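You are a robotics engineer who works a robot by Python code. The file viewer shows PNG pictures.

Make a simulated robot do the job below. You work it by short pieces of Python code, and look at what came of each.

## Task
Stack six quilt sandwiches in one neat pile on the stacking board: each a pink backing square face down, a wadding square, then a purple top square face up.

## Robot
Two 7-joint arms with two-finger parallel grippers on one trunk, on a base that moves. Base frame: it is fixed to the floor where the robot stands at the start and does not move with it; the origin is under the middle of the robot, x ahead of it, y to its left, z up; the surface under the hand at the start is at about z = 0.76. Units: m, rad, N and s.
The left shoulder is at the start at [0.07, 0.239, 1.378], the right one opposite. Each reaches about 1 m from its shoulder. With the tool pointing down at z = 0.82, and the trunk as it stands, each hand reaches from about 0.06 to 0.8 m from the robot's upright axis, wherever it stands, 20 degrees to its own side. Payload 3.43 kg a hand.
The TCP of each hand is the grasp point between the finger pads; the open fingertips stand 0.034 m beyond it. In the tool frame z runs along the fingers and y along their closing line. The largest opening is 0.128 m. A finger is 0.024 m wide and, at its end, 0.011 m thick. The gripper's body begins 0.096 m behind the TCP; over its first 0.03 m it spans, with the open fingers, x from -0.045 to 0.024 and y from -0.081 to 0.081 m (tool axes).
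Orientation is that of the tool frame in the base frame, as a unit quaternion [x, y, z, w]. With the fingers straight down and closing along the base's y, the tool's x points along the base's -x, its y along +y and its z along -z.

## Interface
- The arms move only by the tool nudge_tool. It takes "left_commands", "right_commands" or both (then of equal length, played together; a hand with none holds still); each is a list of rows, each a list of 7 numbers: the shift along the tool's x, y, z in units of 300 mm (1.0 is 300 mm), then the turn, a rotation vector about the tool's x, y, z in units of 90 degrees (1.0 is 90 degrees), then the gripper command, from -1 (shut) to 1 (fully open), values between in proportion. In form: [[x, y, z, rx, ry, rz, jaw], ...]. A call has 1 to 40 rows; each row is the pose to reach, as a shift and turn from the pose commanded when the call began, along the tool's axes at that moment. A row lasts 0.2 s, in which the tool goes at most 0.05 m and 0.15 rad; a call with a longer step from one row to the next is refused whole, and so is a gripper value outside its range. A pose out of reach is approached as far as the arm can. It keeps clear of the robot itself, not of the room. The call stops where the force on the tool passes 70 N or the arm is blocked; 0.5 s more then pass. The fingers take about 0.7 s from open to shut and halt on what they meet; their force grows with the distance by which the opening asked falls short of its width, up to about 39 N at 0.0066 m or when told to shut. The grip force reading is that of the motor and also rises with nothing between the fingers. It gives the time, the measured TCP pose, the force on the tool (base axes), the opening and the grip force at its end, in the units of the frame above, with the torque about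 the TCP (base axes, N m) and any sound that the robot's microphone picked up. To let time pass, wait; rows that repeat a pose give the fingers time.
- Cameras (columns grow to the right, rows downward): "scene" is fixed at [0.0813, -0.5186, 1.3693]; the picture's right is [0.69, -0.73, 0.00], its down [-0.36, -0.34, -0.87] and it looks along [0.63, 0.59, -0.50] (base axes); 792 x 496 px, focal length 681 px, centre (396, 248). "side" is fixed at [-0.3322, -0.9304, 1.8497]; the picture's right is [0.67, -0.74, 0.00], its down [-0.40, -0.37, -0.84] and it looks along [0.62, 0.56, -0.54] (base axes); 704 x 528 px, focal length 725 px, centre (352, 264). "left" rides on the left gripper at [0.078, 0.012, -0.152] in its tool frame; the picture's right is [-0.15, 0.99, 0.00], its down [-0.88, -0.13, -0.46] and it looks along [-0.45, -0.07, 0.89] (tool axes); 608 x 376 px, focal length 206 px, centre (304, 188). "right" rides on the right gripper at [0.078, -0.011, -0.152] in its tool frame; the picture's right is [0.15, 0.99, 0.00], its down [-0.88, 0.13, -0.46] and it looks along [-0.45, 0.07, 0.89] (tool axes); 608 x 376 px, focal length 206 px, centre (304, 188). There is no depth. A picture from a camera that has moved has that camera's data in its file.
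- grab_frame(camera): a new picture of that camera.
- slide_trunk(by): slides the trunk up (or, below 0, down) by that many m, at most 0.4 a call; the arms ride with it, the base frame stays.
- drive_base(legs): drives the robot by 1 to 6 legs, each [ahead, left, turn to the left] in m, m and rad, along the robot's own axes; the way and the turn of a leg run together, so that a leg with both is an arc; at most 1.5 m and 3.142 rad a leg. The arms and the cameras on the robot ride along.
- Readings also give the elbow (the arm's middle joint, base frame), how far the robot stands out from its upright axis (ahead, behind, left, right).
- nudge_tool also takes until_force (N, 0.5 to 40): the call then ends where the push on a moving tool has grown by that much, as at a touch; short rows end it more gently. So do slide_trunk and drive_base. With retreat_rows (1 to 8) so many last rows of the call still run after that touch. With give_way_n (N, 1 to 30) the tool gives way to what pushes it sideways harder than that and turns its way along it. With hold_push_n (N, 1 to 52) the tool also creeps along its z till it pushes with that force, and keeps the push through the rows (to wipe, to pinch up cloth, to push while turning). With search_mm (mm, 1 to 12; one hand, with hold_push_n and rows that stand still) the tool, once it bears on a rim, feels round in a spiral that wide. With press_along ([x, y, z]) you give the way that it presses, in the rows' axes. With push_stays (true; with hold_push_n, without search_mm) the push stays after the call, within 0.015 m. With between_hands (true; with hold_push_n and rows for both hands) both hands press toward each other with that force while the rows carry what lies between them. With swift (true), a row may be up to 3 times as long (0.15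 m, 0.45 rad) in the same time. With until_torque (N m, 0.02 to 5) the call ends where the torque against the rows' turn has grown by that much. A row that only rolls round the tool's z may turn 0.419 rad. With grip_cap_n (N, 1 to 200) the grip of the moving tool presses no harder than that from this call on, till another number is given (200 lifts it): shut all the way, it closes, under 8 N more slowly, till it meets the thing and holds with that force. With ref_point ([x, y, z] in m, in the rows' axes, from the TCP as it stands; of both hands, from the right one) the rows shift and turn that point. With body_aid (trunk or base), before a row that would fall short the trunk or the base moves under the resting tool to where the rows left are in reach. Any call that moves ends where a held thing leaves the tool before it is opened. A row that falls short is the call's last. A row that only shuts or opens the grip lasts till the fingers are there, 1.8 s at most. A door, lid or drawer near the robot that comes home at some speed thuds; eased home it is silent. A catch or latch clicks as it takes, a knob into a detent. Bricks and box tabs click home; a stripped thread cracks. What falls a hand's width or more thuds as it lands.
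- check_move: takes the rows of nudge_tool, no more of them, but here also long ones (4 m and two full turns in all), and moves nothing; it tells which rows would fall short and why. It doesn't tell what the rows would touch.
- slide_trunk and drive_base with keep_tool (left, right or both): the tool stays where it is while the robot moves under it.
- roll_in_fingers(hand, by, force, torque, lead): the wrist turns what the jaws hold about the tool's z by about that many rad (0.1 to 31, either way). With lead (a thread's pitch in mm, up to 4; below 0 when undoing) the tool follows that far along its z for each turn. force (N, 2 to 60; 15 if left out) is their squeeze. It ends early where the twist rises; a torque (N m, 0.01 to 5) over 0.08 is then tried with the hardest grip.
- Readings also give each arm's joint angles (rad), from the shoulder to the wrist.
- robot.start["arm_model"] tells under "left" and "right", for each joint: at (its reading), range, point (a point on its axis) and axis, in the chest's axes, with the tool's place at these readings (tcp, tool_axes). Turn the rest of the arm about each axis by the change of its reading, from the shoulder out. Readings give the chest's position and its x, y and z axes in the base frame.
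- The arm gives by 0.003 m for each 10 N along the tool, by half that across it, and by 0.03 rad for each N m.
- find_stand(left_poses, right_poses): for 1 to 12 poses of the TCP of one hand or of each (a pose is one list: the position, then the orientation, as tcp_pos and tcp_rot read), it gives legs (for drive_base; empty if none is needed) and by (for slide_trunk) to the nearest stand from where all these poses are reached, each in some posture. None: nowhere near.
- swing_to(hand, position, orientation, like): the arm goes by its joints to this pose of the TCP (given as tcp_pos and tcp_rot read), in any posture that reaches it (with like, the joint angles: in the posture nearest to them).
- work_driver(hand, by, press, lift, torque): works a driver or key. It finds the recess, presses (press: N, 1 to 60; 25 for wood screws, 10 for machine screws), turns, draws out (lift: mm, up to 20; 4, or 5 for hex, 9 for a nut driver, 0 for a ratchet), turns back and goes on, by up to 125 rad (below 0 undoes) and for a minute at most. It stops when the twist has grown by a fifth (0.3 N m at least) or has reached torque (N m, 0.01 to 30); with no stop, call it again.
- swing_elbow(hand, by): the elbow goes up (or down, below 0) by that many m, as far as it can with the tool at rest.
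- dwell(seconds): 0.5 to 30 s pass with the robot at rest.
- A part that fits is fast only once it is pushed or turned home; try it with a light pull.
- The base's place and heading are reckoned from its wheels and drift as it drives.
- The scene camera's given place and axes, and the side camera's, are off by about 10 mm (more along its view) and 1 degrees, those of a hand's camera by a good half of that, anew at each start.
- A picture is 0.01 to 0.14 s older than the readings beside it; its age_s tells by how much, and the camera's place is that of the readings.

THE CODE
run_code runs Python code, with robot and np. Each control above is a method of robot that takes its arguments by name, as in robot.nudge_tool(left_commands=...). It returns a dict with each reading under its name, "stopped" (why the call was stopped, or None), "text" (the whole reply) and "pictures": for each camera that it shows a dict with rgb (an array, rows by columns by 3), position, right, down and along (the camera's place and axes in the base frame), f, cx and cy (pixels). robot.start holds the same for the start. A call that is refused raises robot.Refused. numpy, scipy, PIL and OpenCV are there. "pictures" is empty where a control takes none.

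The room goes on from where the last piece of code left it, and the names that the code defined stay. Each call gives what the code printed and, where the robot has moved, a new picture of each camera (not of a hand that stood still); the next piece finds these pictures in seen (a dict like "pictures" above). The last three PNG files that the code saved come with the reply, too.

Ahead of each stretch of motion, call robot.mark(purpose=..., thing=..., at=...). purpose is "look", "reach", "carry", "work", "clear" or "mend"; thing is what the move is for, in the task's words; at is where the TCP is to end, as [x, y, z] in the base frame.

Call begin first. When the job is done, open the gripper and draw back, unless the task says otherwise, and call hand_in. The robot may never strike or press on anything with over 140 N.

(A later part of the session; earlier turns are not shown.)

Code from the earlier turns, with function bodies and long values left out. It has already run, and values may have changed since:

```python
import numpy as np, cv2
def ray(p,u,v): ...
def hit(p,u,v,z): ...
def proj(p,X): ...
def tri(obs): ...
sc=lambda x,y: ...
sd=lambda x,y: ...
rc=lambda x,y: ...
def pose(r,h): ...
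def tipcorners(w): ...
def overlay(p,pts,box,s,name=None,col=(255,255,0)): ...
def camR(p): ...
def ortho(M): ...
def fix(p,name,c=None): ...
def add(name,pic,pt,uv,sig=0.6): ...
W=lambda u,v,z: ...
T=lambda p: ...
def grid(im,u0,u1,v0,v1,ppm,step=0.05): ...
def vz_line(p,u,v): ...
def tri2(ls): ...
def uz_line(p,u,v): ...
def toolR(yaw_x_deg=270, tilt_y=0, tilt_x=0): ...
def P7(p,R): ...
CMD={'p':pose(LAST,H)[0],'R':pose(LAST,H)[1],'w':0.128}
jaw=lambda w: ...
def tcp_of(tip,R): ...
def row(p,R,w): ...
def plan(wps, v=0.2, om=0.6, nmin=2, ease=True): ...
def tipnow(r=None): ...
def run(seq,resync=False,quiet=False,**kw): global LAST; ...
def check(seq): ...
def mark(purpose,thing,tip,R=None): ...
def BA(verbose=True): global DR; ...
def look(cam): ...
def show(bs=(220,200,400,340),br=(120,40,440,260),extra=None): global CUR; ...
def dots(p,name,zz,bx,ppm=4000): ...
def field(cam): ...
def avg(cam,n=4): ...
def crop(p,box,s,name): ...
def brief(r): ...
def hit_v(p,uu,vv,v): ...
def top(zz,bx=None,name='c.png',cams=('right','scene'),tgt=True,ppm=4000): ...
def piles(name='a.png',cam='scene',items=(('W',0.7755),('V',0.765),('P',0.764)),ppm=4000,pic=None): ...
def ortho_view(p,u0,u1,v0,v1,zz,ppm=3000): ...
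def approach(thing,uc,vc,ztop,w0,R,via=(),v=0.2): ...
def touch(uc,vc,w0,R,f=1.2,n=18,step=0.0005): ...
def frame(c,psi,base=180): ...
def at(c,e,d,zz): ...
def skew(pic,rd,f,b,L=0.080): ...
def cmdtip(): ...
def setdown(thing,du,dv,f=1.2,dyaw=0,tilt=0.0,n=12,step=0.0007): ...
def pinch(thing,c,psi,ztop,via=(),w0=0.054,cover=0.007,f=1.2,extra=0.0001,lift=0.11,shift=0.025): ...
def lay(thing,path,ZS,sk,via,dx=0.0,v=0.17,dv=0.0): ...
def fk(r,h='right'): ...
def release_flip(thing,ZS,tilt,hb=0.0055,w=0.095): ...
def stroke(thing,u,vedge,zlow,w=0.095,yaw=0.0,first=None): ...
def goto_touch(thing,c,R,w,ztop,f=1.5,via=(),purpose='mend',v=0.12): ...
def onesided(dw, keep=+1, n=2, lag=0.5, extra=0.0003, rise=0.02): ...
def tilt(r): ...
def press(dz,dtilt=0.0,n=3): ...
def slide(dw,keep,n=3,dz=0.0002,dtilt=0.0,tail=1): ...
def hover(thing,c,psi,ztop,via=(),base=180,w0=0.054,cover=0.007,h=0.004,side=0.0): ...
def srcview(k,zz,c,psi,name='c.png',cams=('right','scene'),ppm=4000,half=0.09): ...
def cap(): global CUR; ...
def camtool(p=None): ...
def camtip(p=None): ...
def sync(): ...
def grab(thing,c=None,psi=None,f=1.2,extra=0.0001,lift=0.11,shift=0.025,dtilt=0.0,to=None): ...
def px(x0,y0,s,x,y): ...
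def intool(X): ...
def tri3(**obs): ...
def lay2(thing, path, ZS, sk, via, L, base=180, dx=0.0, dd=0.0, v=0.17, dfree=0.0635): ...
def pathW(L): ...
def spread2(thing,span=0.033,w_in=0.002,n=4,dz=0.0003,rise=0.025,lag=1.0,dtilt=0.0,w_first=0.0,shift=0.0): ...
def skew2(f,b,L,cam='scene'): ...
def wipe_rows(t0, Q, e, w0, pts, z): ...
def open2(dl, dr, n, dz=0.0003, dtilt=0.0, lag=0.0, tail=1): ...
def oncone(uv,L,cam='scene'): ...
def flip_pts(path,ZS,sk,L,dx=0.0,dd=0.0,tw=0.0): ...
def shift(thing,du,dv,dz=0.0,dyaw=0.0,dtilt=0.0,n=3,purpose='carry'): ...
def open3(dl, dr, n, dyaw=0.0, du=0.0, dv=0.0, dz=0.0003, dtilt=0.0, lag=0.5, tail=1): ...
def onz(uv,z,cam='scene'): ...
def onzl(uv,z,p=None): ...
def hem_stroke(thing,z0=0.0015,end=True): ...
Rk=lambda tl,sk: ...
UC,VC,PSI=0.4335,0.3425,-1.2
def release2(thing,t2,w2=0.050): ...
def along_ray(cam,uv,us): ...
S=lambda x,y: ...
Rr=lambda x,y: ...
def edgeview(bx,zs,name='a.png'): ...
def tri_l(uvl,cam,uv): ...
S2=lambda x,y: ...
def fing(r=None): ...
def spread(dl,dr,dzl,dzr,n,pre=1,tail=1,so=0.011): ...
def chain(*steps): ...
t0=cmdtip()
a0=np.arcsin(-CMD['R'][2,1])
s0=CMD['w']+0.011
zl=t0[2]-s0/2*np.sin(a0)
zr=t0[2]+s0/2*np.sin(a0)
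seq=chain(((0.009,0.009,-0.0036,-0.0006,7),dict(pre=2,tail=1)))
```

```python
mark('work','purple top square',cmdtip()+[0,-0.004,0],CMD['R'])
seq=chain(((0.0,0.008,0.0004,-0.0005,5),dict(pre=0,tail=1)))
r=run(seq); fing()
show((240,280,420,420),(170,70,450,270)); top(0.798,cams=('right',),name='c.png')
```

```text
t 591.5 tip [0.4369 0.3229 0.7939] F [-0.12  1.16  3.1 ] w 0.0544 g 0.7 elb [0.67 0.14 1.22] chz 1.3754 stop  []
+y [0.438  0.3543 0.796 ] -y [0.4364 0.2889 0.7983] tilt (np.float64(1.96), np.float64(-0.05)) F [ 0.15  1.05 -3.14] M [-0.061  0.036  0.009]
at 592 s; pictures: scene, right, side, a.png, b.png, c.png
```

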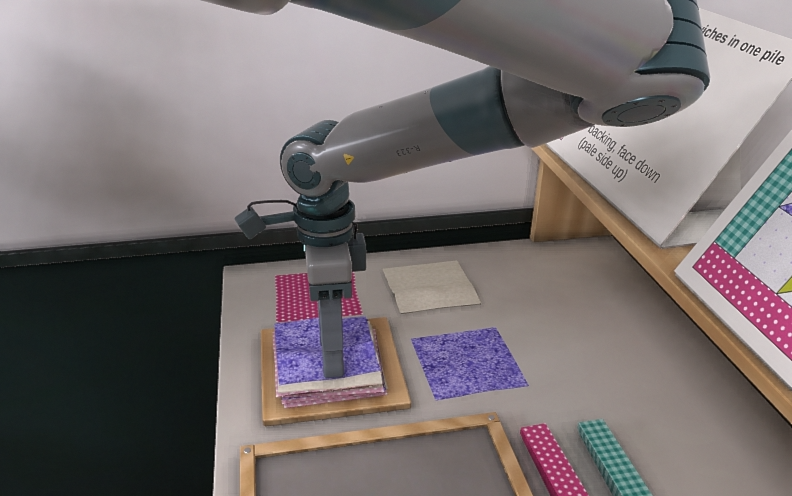

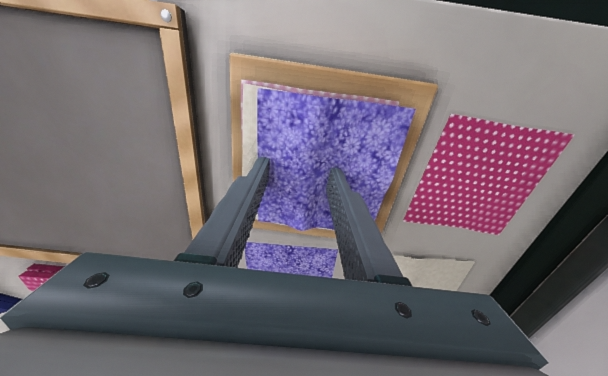

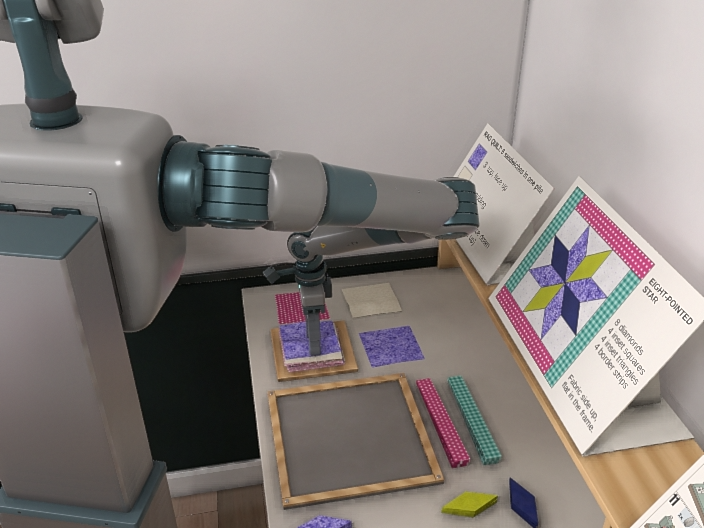

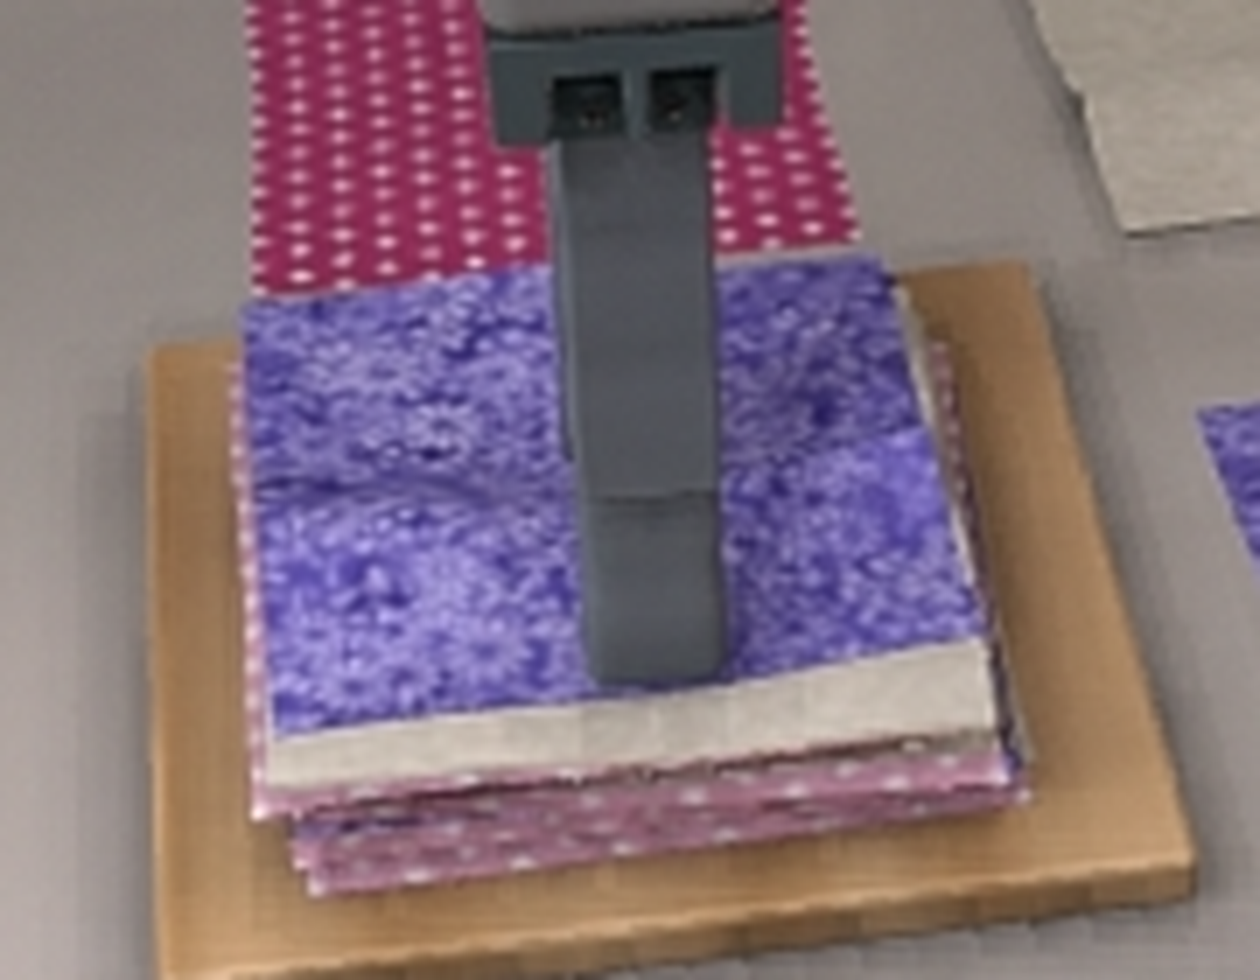

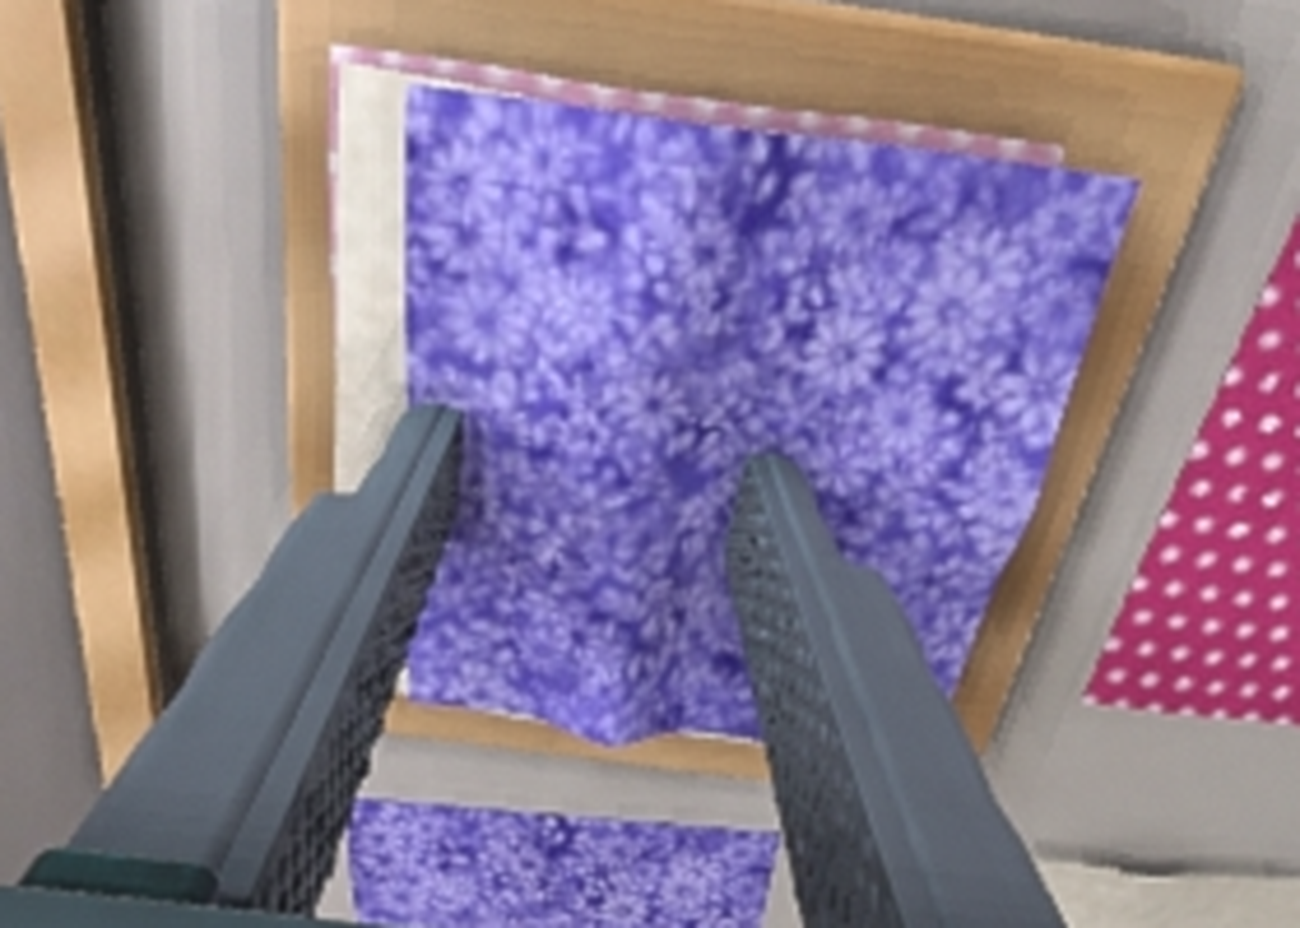

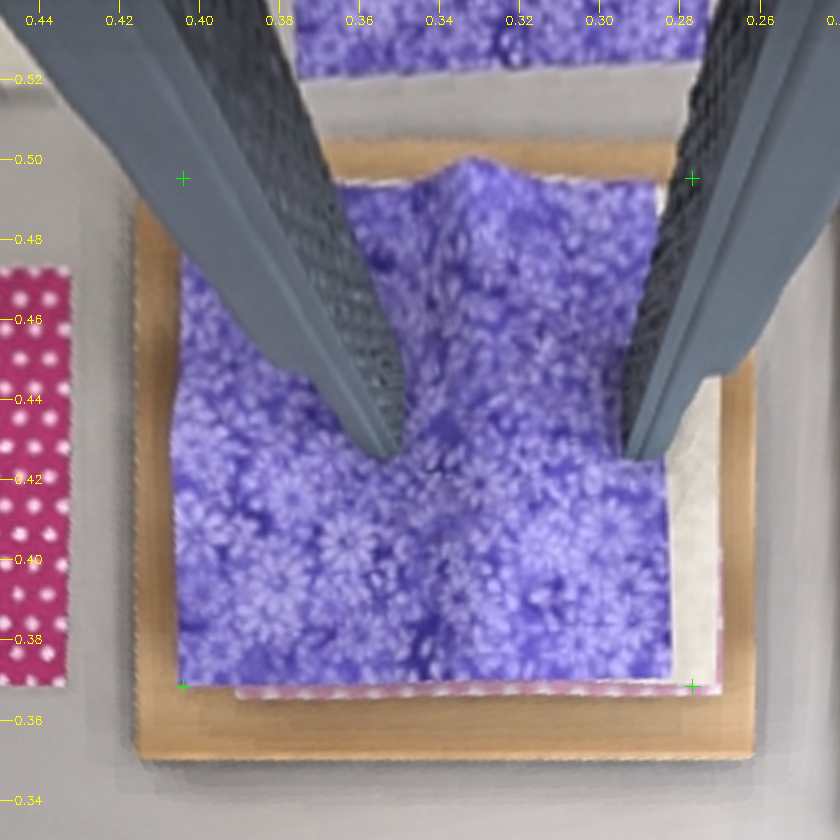

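```python
t0=cmdtip(); Q0=CMD['R']; w=CMD['w']; Q=toolR(180+PSI)
mark('clear','purple top square',t0+[0.02,0.008,0.03],Q)
pts=[(t0+[0,0,0.004],Q0,w),(t0+[0,0,0.012],Q0,w),(t0+[0.008,0.004,0.024],Q,w),(t0+[0.02,0.008,0.030],Q,w)]
r=run([(tcp_of(np.array(t),R),R,ww) for t,R,ww in pts])
show((240,280,420,420),(170,50,450,270)); CUR['left']=avg('left'); crop(CUR['left'],(0,120,90,240),9,'c.png')
```

```text
t 592.9 tip [0.4545 0.3318 0.8239] F [0.58 0.06 1.1 ] w 0.054 g 0.0 elb [0.68 0.13 1.24] chz 1.3754 stop  []
at 593 s; pictures: scene, right, side, a.png, b.png, c.png
```

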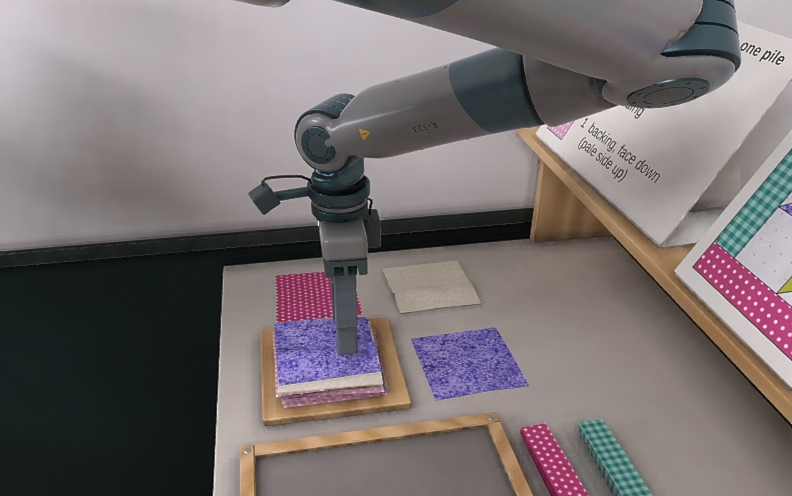

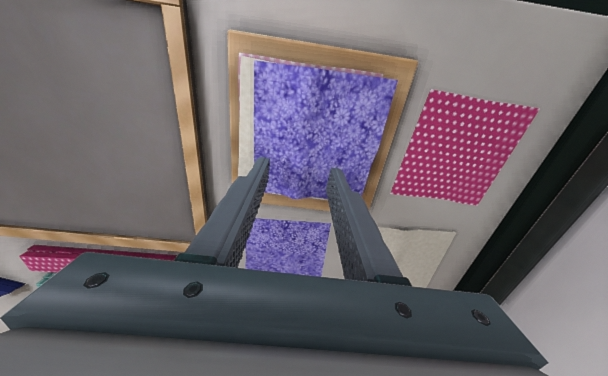

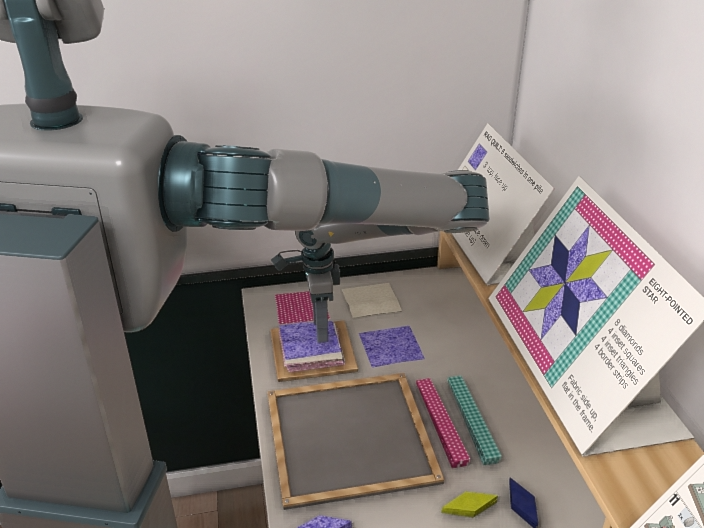

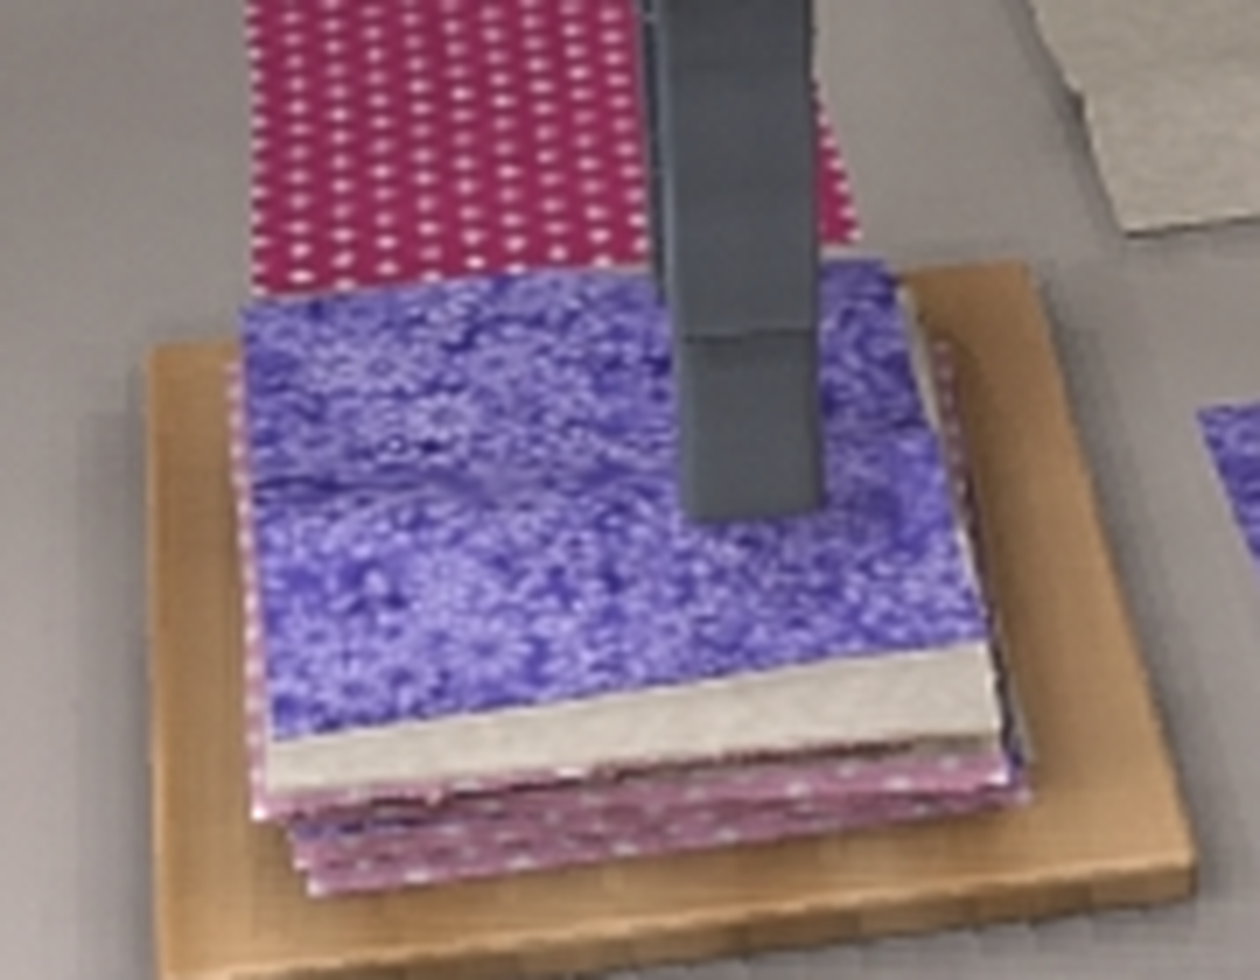

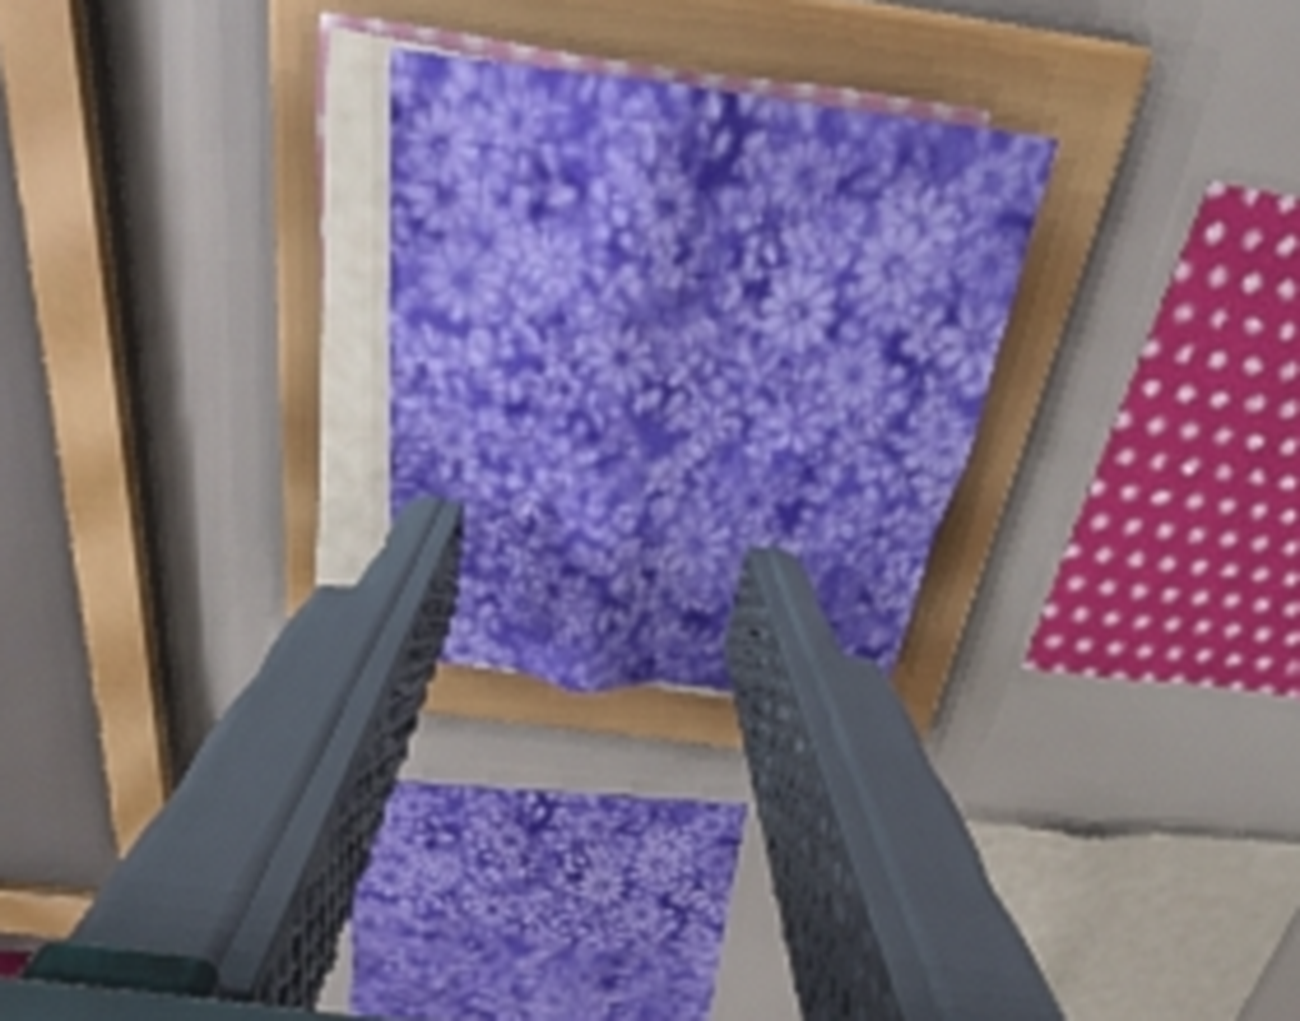

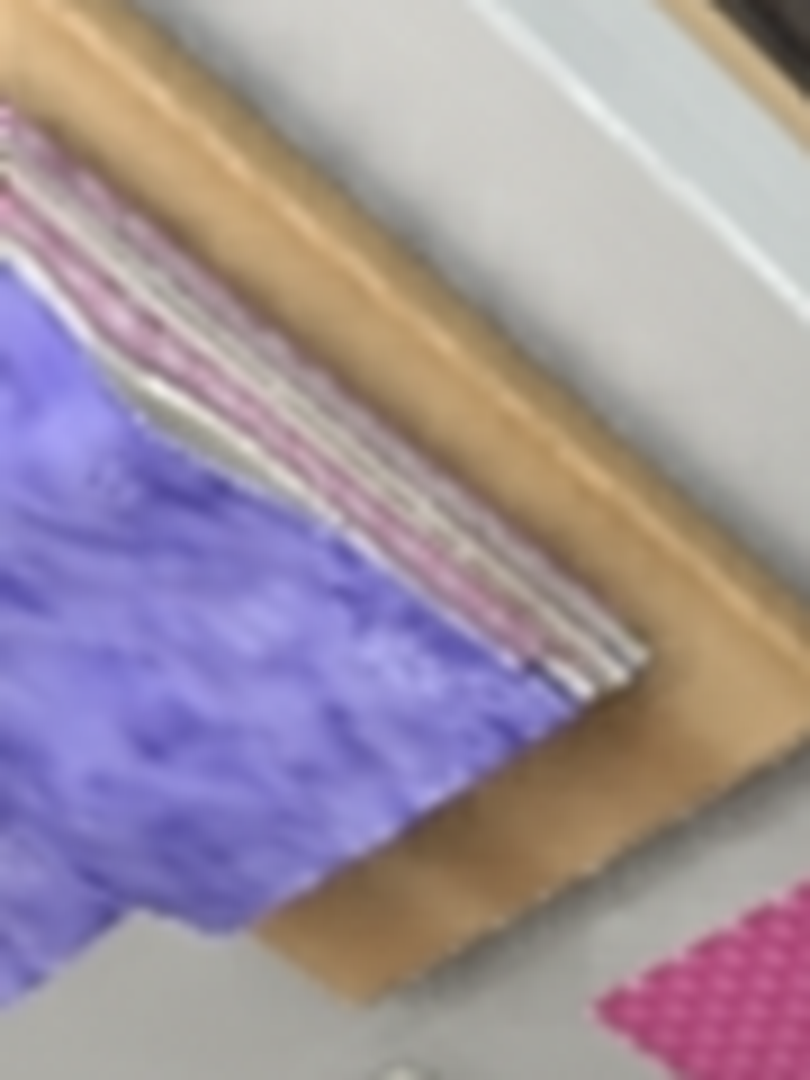

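```python
CUR['right']=avg('right'); CUR['scene']=avg('scene'); top(0.7965,bx=(0.34,0.52,0.25,0.43),cams=('right','scene'),name='a.png',ppm=5000,tgt=False)
crop(CUR['scene'],(265,310,400,415),10,'b.png')
```

```text
at 593 s; pictures: a.png, b.png
```

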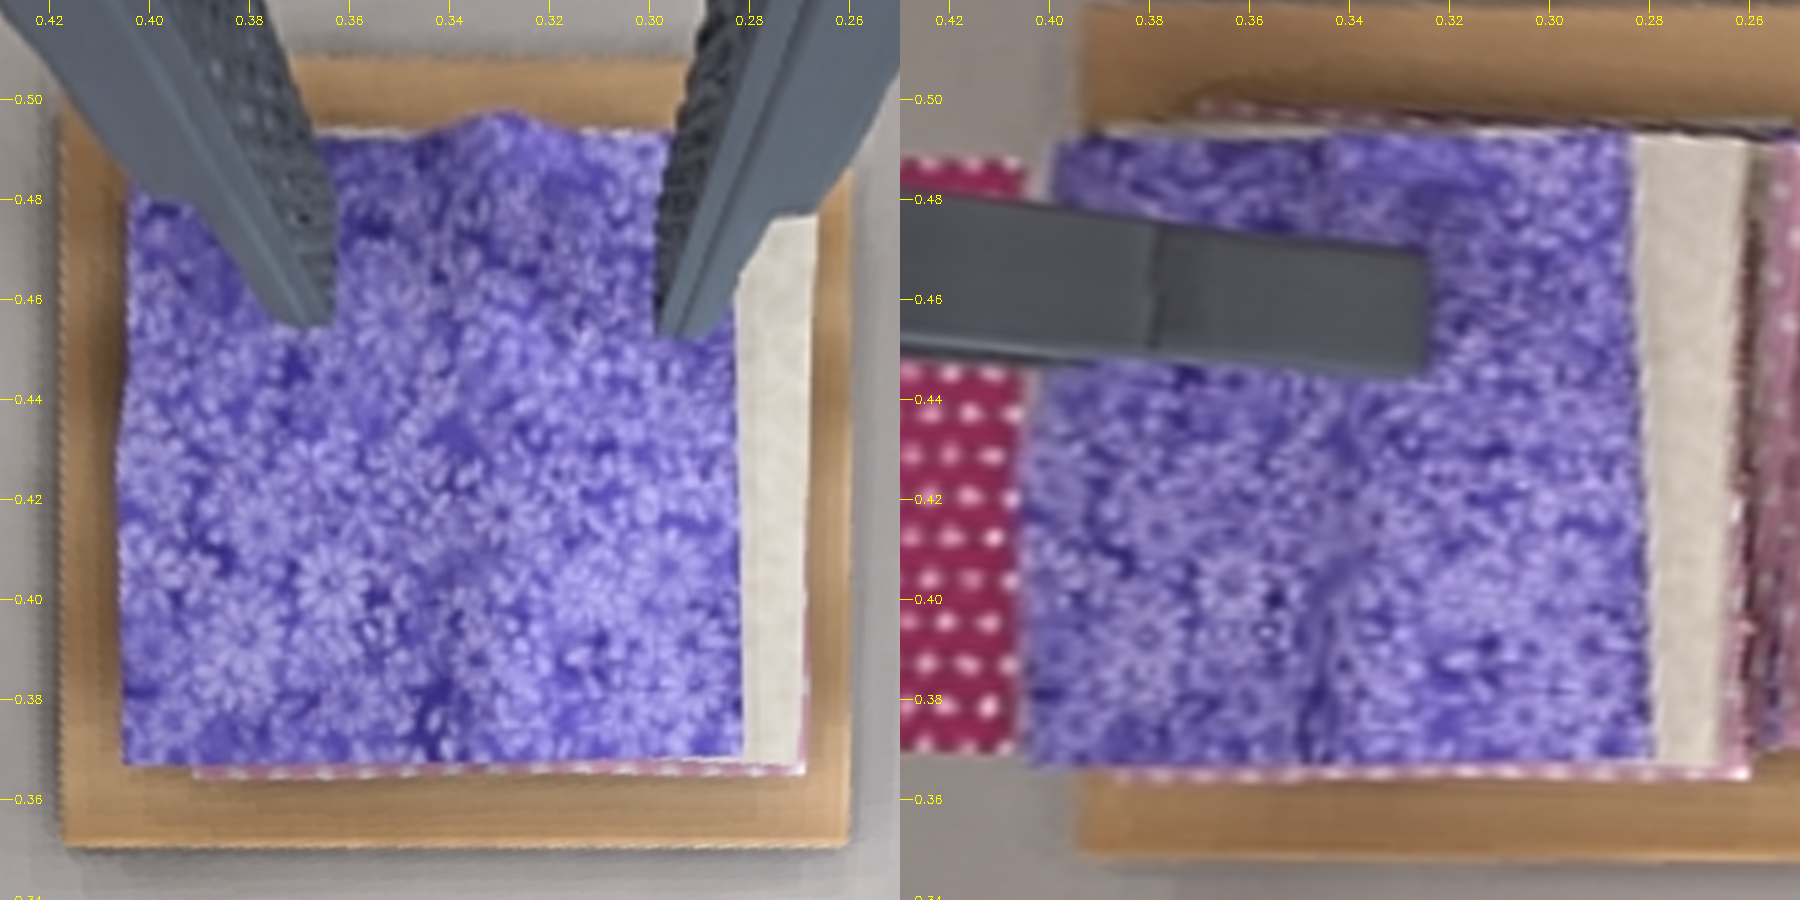

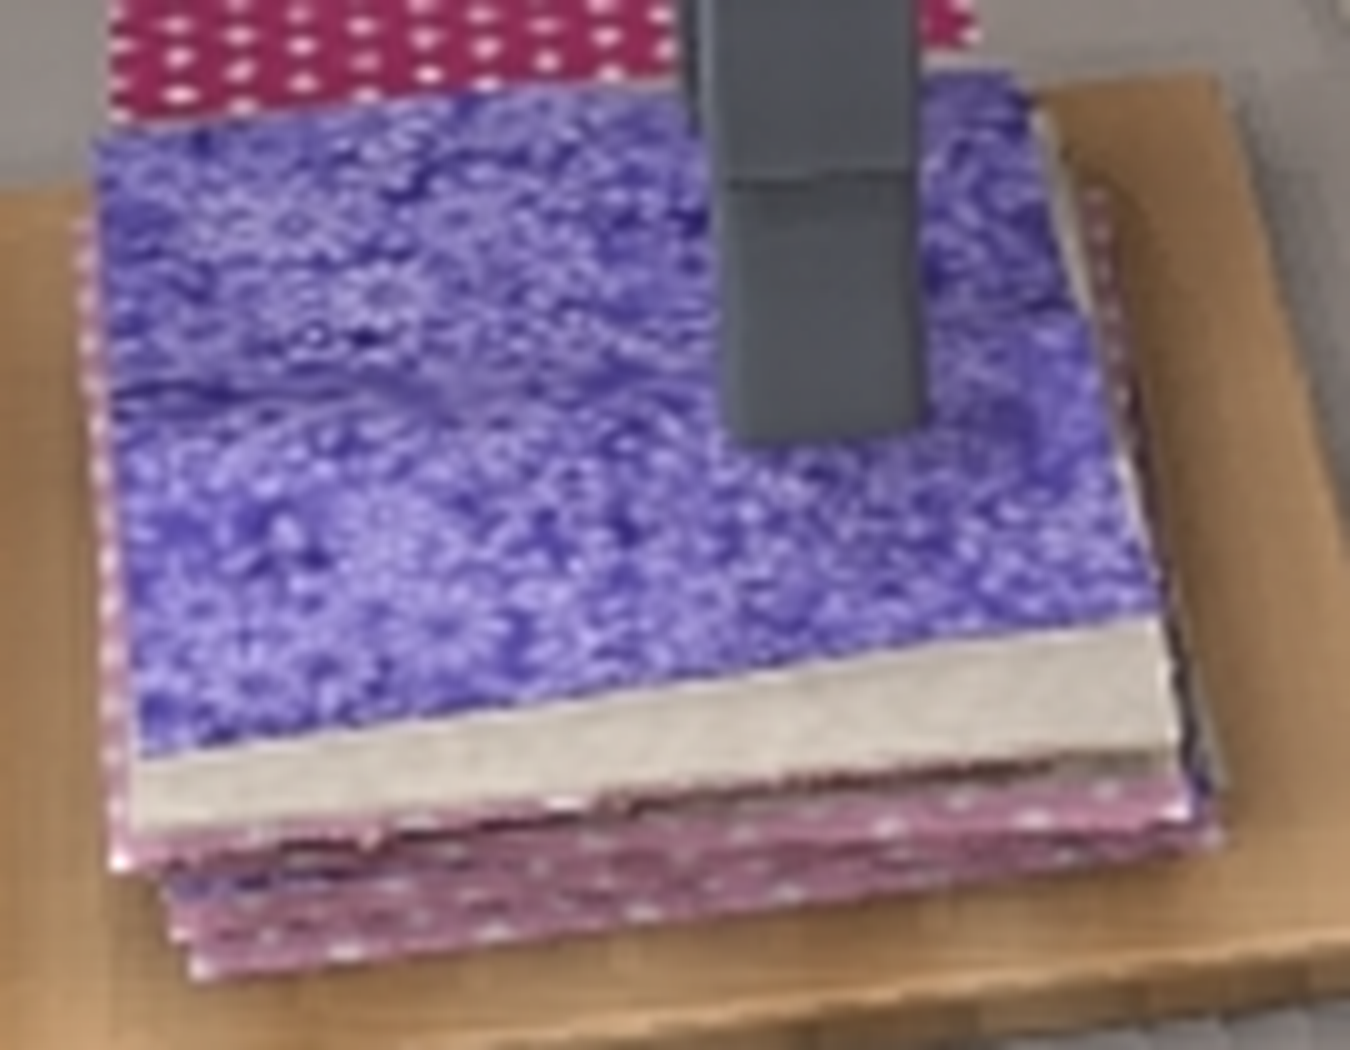

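```python
def pose2(u,vl,zl,vr,zr,yaw):
    # inner bottom edges of the +y finger at (vl,zl) and of the -y finger at (vr,zr)
    an=np.degrees(np.arctan2(zr-zl,vl-vr)); Q=toolR(yaw,tilt_x=an)
    return (tcp_of(np.array([u,(vl+vr)/2,(zl+zr)/2]),Q),Q,float(np.hypot(vl-vr,zr-zl)))
sync(); Y=180+PSI; U=0.475
mark('mend','purple top square',(U,0.2835,0.795),toolR(Y))
seq=[pose2(0.463,0.340,0.822,0.295,0.820,Y),pose2(0.472,0.312,0.818,0.280,0.814,Y),pose2(U,0.298,0.812,0.2725,0.808,Y),pose2(U,0.2965,0.806,0.2720,0.802,Y),pose2(U,0.2965,0.802,0.2720,0.798,Y),pose2(U,0.2965,0.801,0.2720,0.797,Y)]
print(check(seq)[:100]); r=run(seq); fing()
show((240,280,420,420),(170,50,450,270)); top(0.7965,cams=('right',),name='c.png')
```

```text
every row is in reach
t 594.6 tip [0.4766 0.2861 0.7979] F [ 0.14 -0.02  0.2 ] w 0.0249 g 0.1 elb [0.7  0.05 1.24] chz 1.3754 stop  []
+y [0.4774 0.302  0.8019] -y [0.4769 0.2666 0.7961] tilt (np.float64(-9.4), np.float64(0.18)) F [-0.14  0.01 -0.2 ] M [-0.012  0.037 -0.014]
at 595 s; pictures: scene, right, side, a.png, b.png, c.png
```

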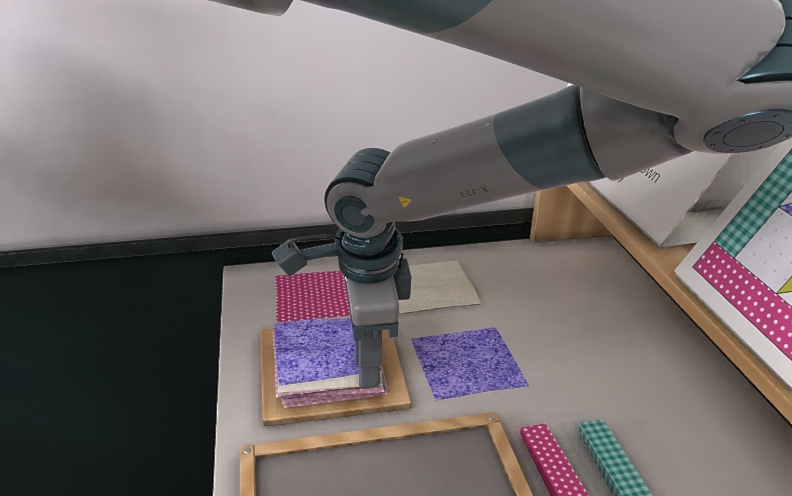

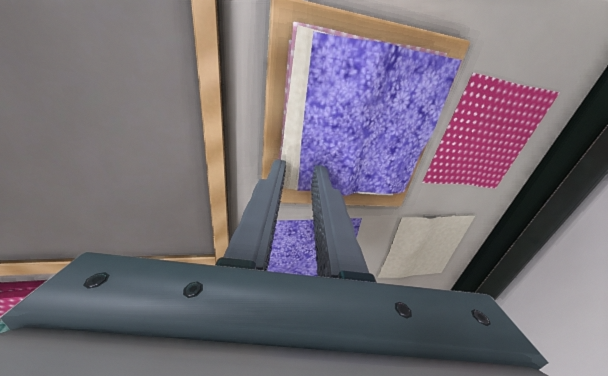

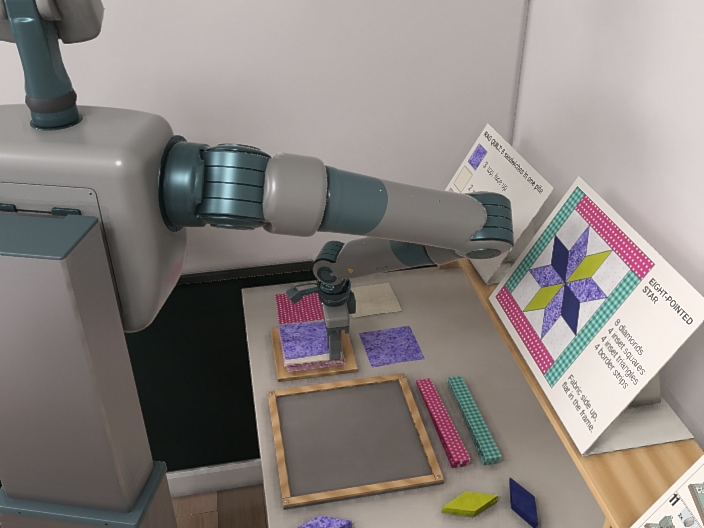

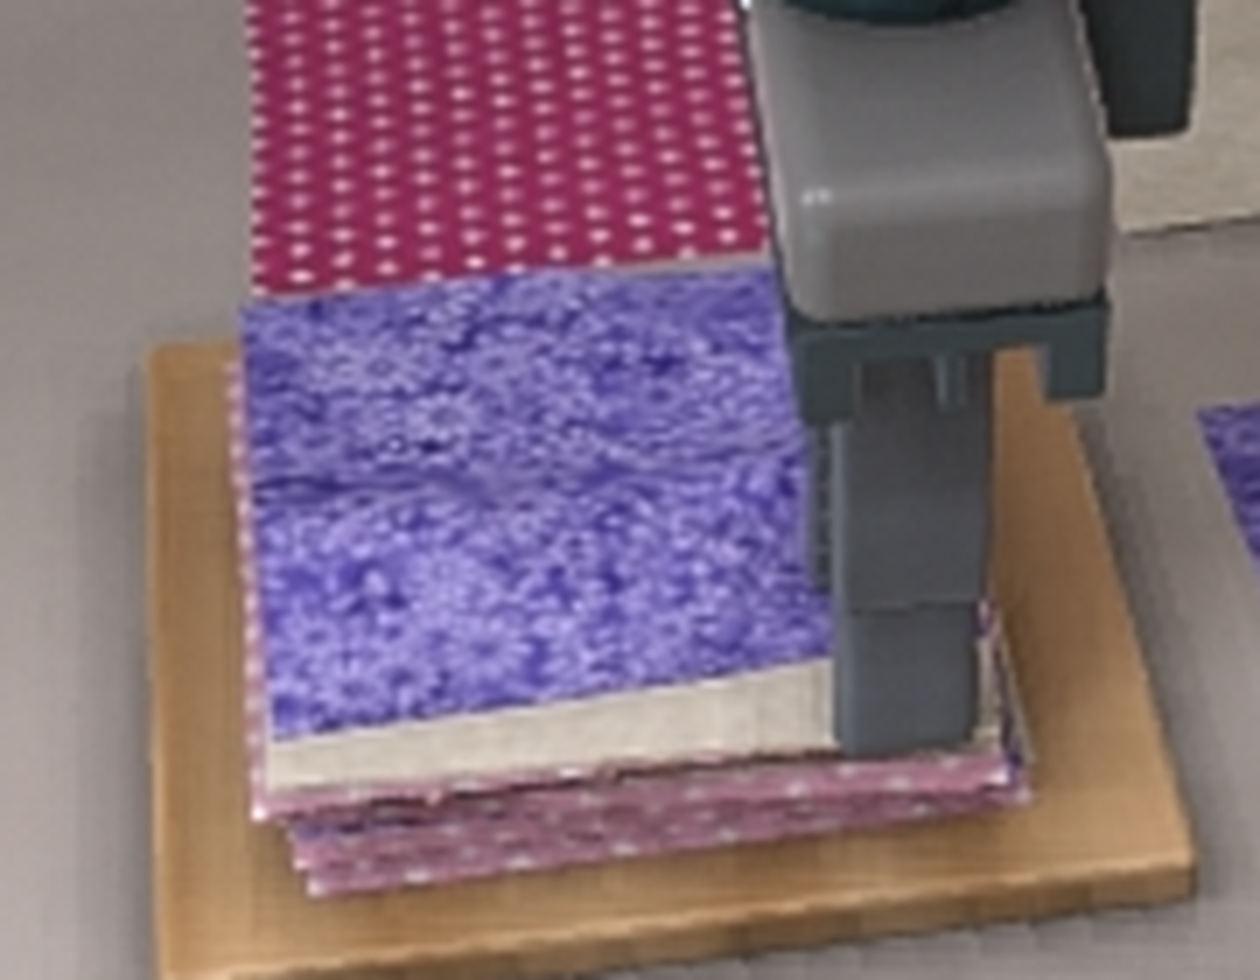

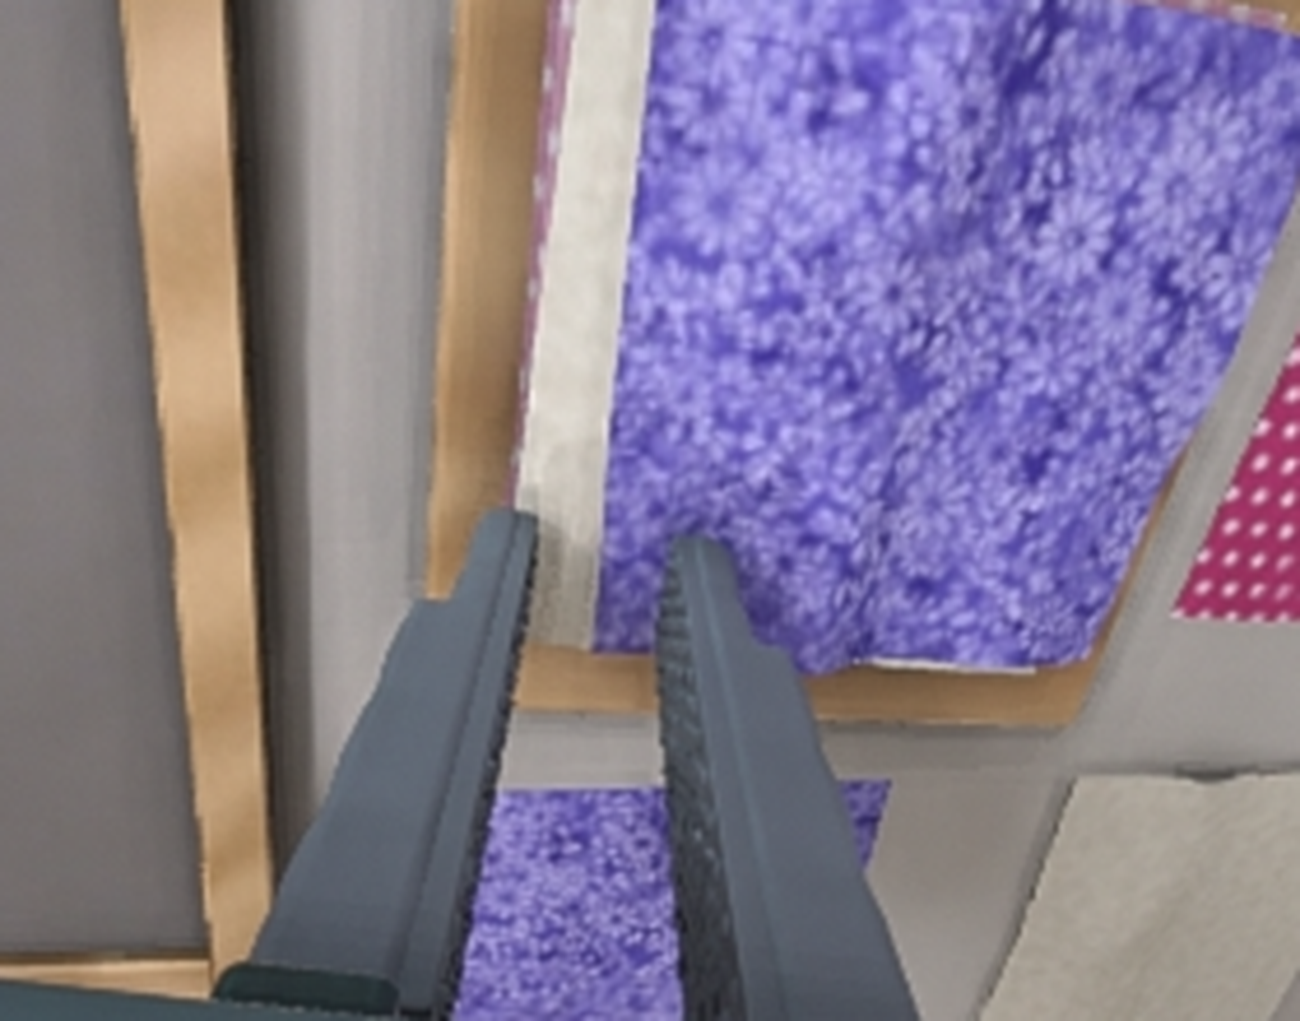

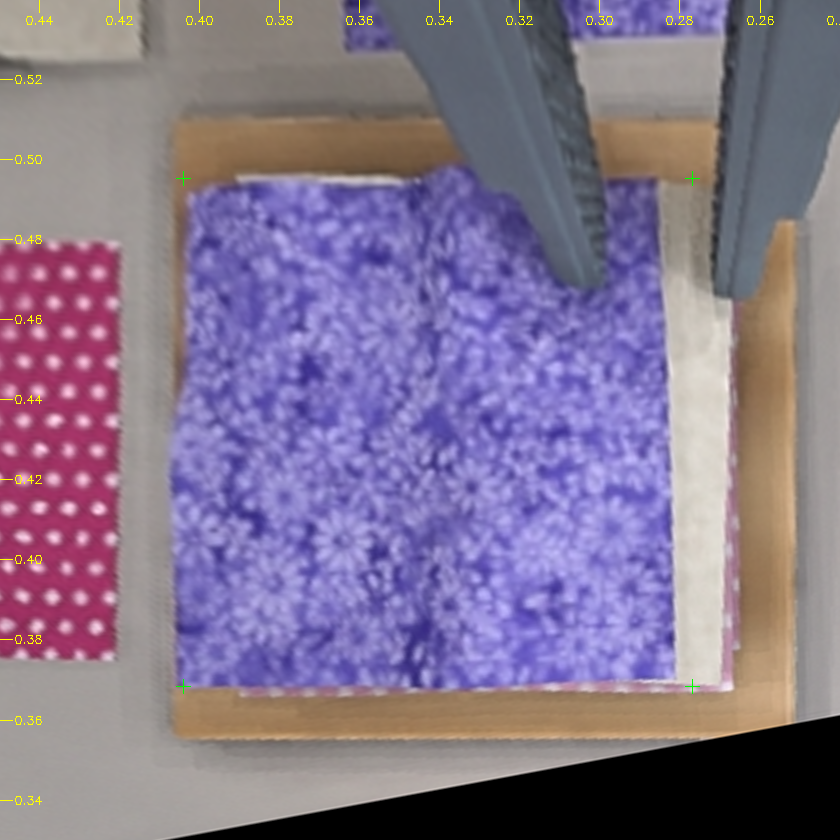

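```python
mark('mend','purple top square',(U,0.2805,0.7946),CMD['R'])
seq=[pose2(U,0.2985,0.799,0.2735,0.795,Y),pose2(U,0.2985,0.797,0.2735,0.793,Y)]+[pose2(U,0.2985-0.002*k,0.7964,0.2735,0.7924,Y) for k in (0,0,1,2,3,4,5,5)]
r=run(seq); fing()
show((240,280,420,420),(220,20,480,240)); top(0.7965,cams=('right',),name='c.png')
```

```text
t 597.4 tip [0.4764 0.2815 0.7952] F [ 0.4 -0.2 -0.1] w 0.0156 g 0.3 elb [0.7  0.03 1.23] chz 1.3737 stop  []
+y [0.4777 0.294  0.7976] -y [0.4772 0.2684 0.7906] tilt (np.float64(-15.16), np.float64(-0.1)) F [-0.4  -0.21  0.05] M [0.023 0.034 0.051]
at 597 s; pictures: scene, right, side, a.png, b.png, c.png
```

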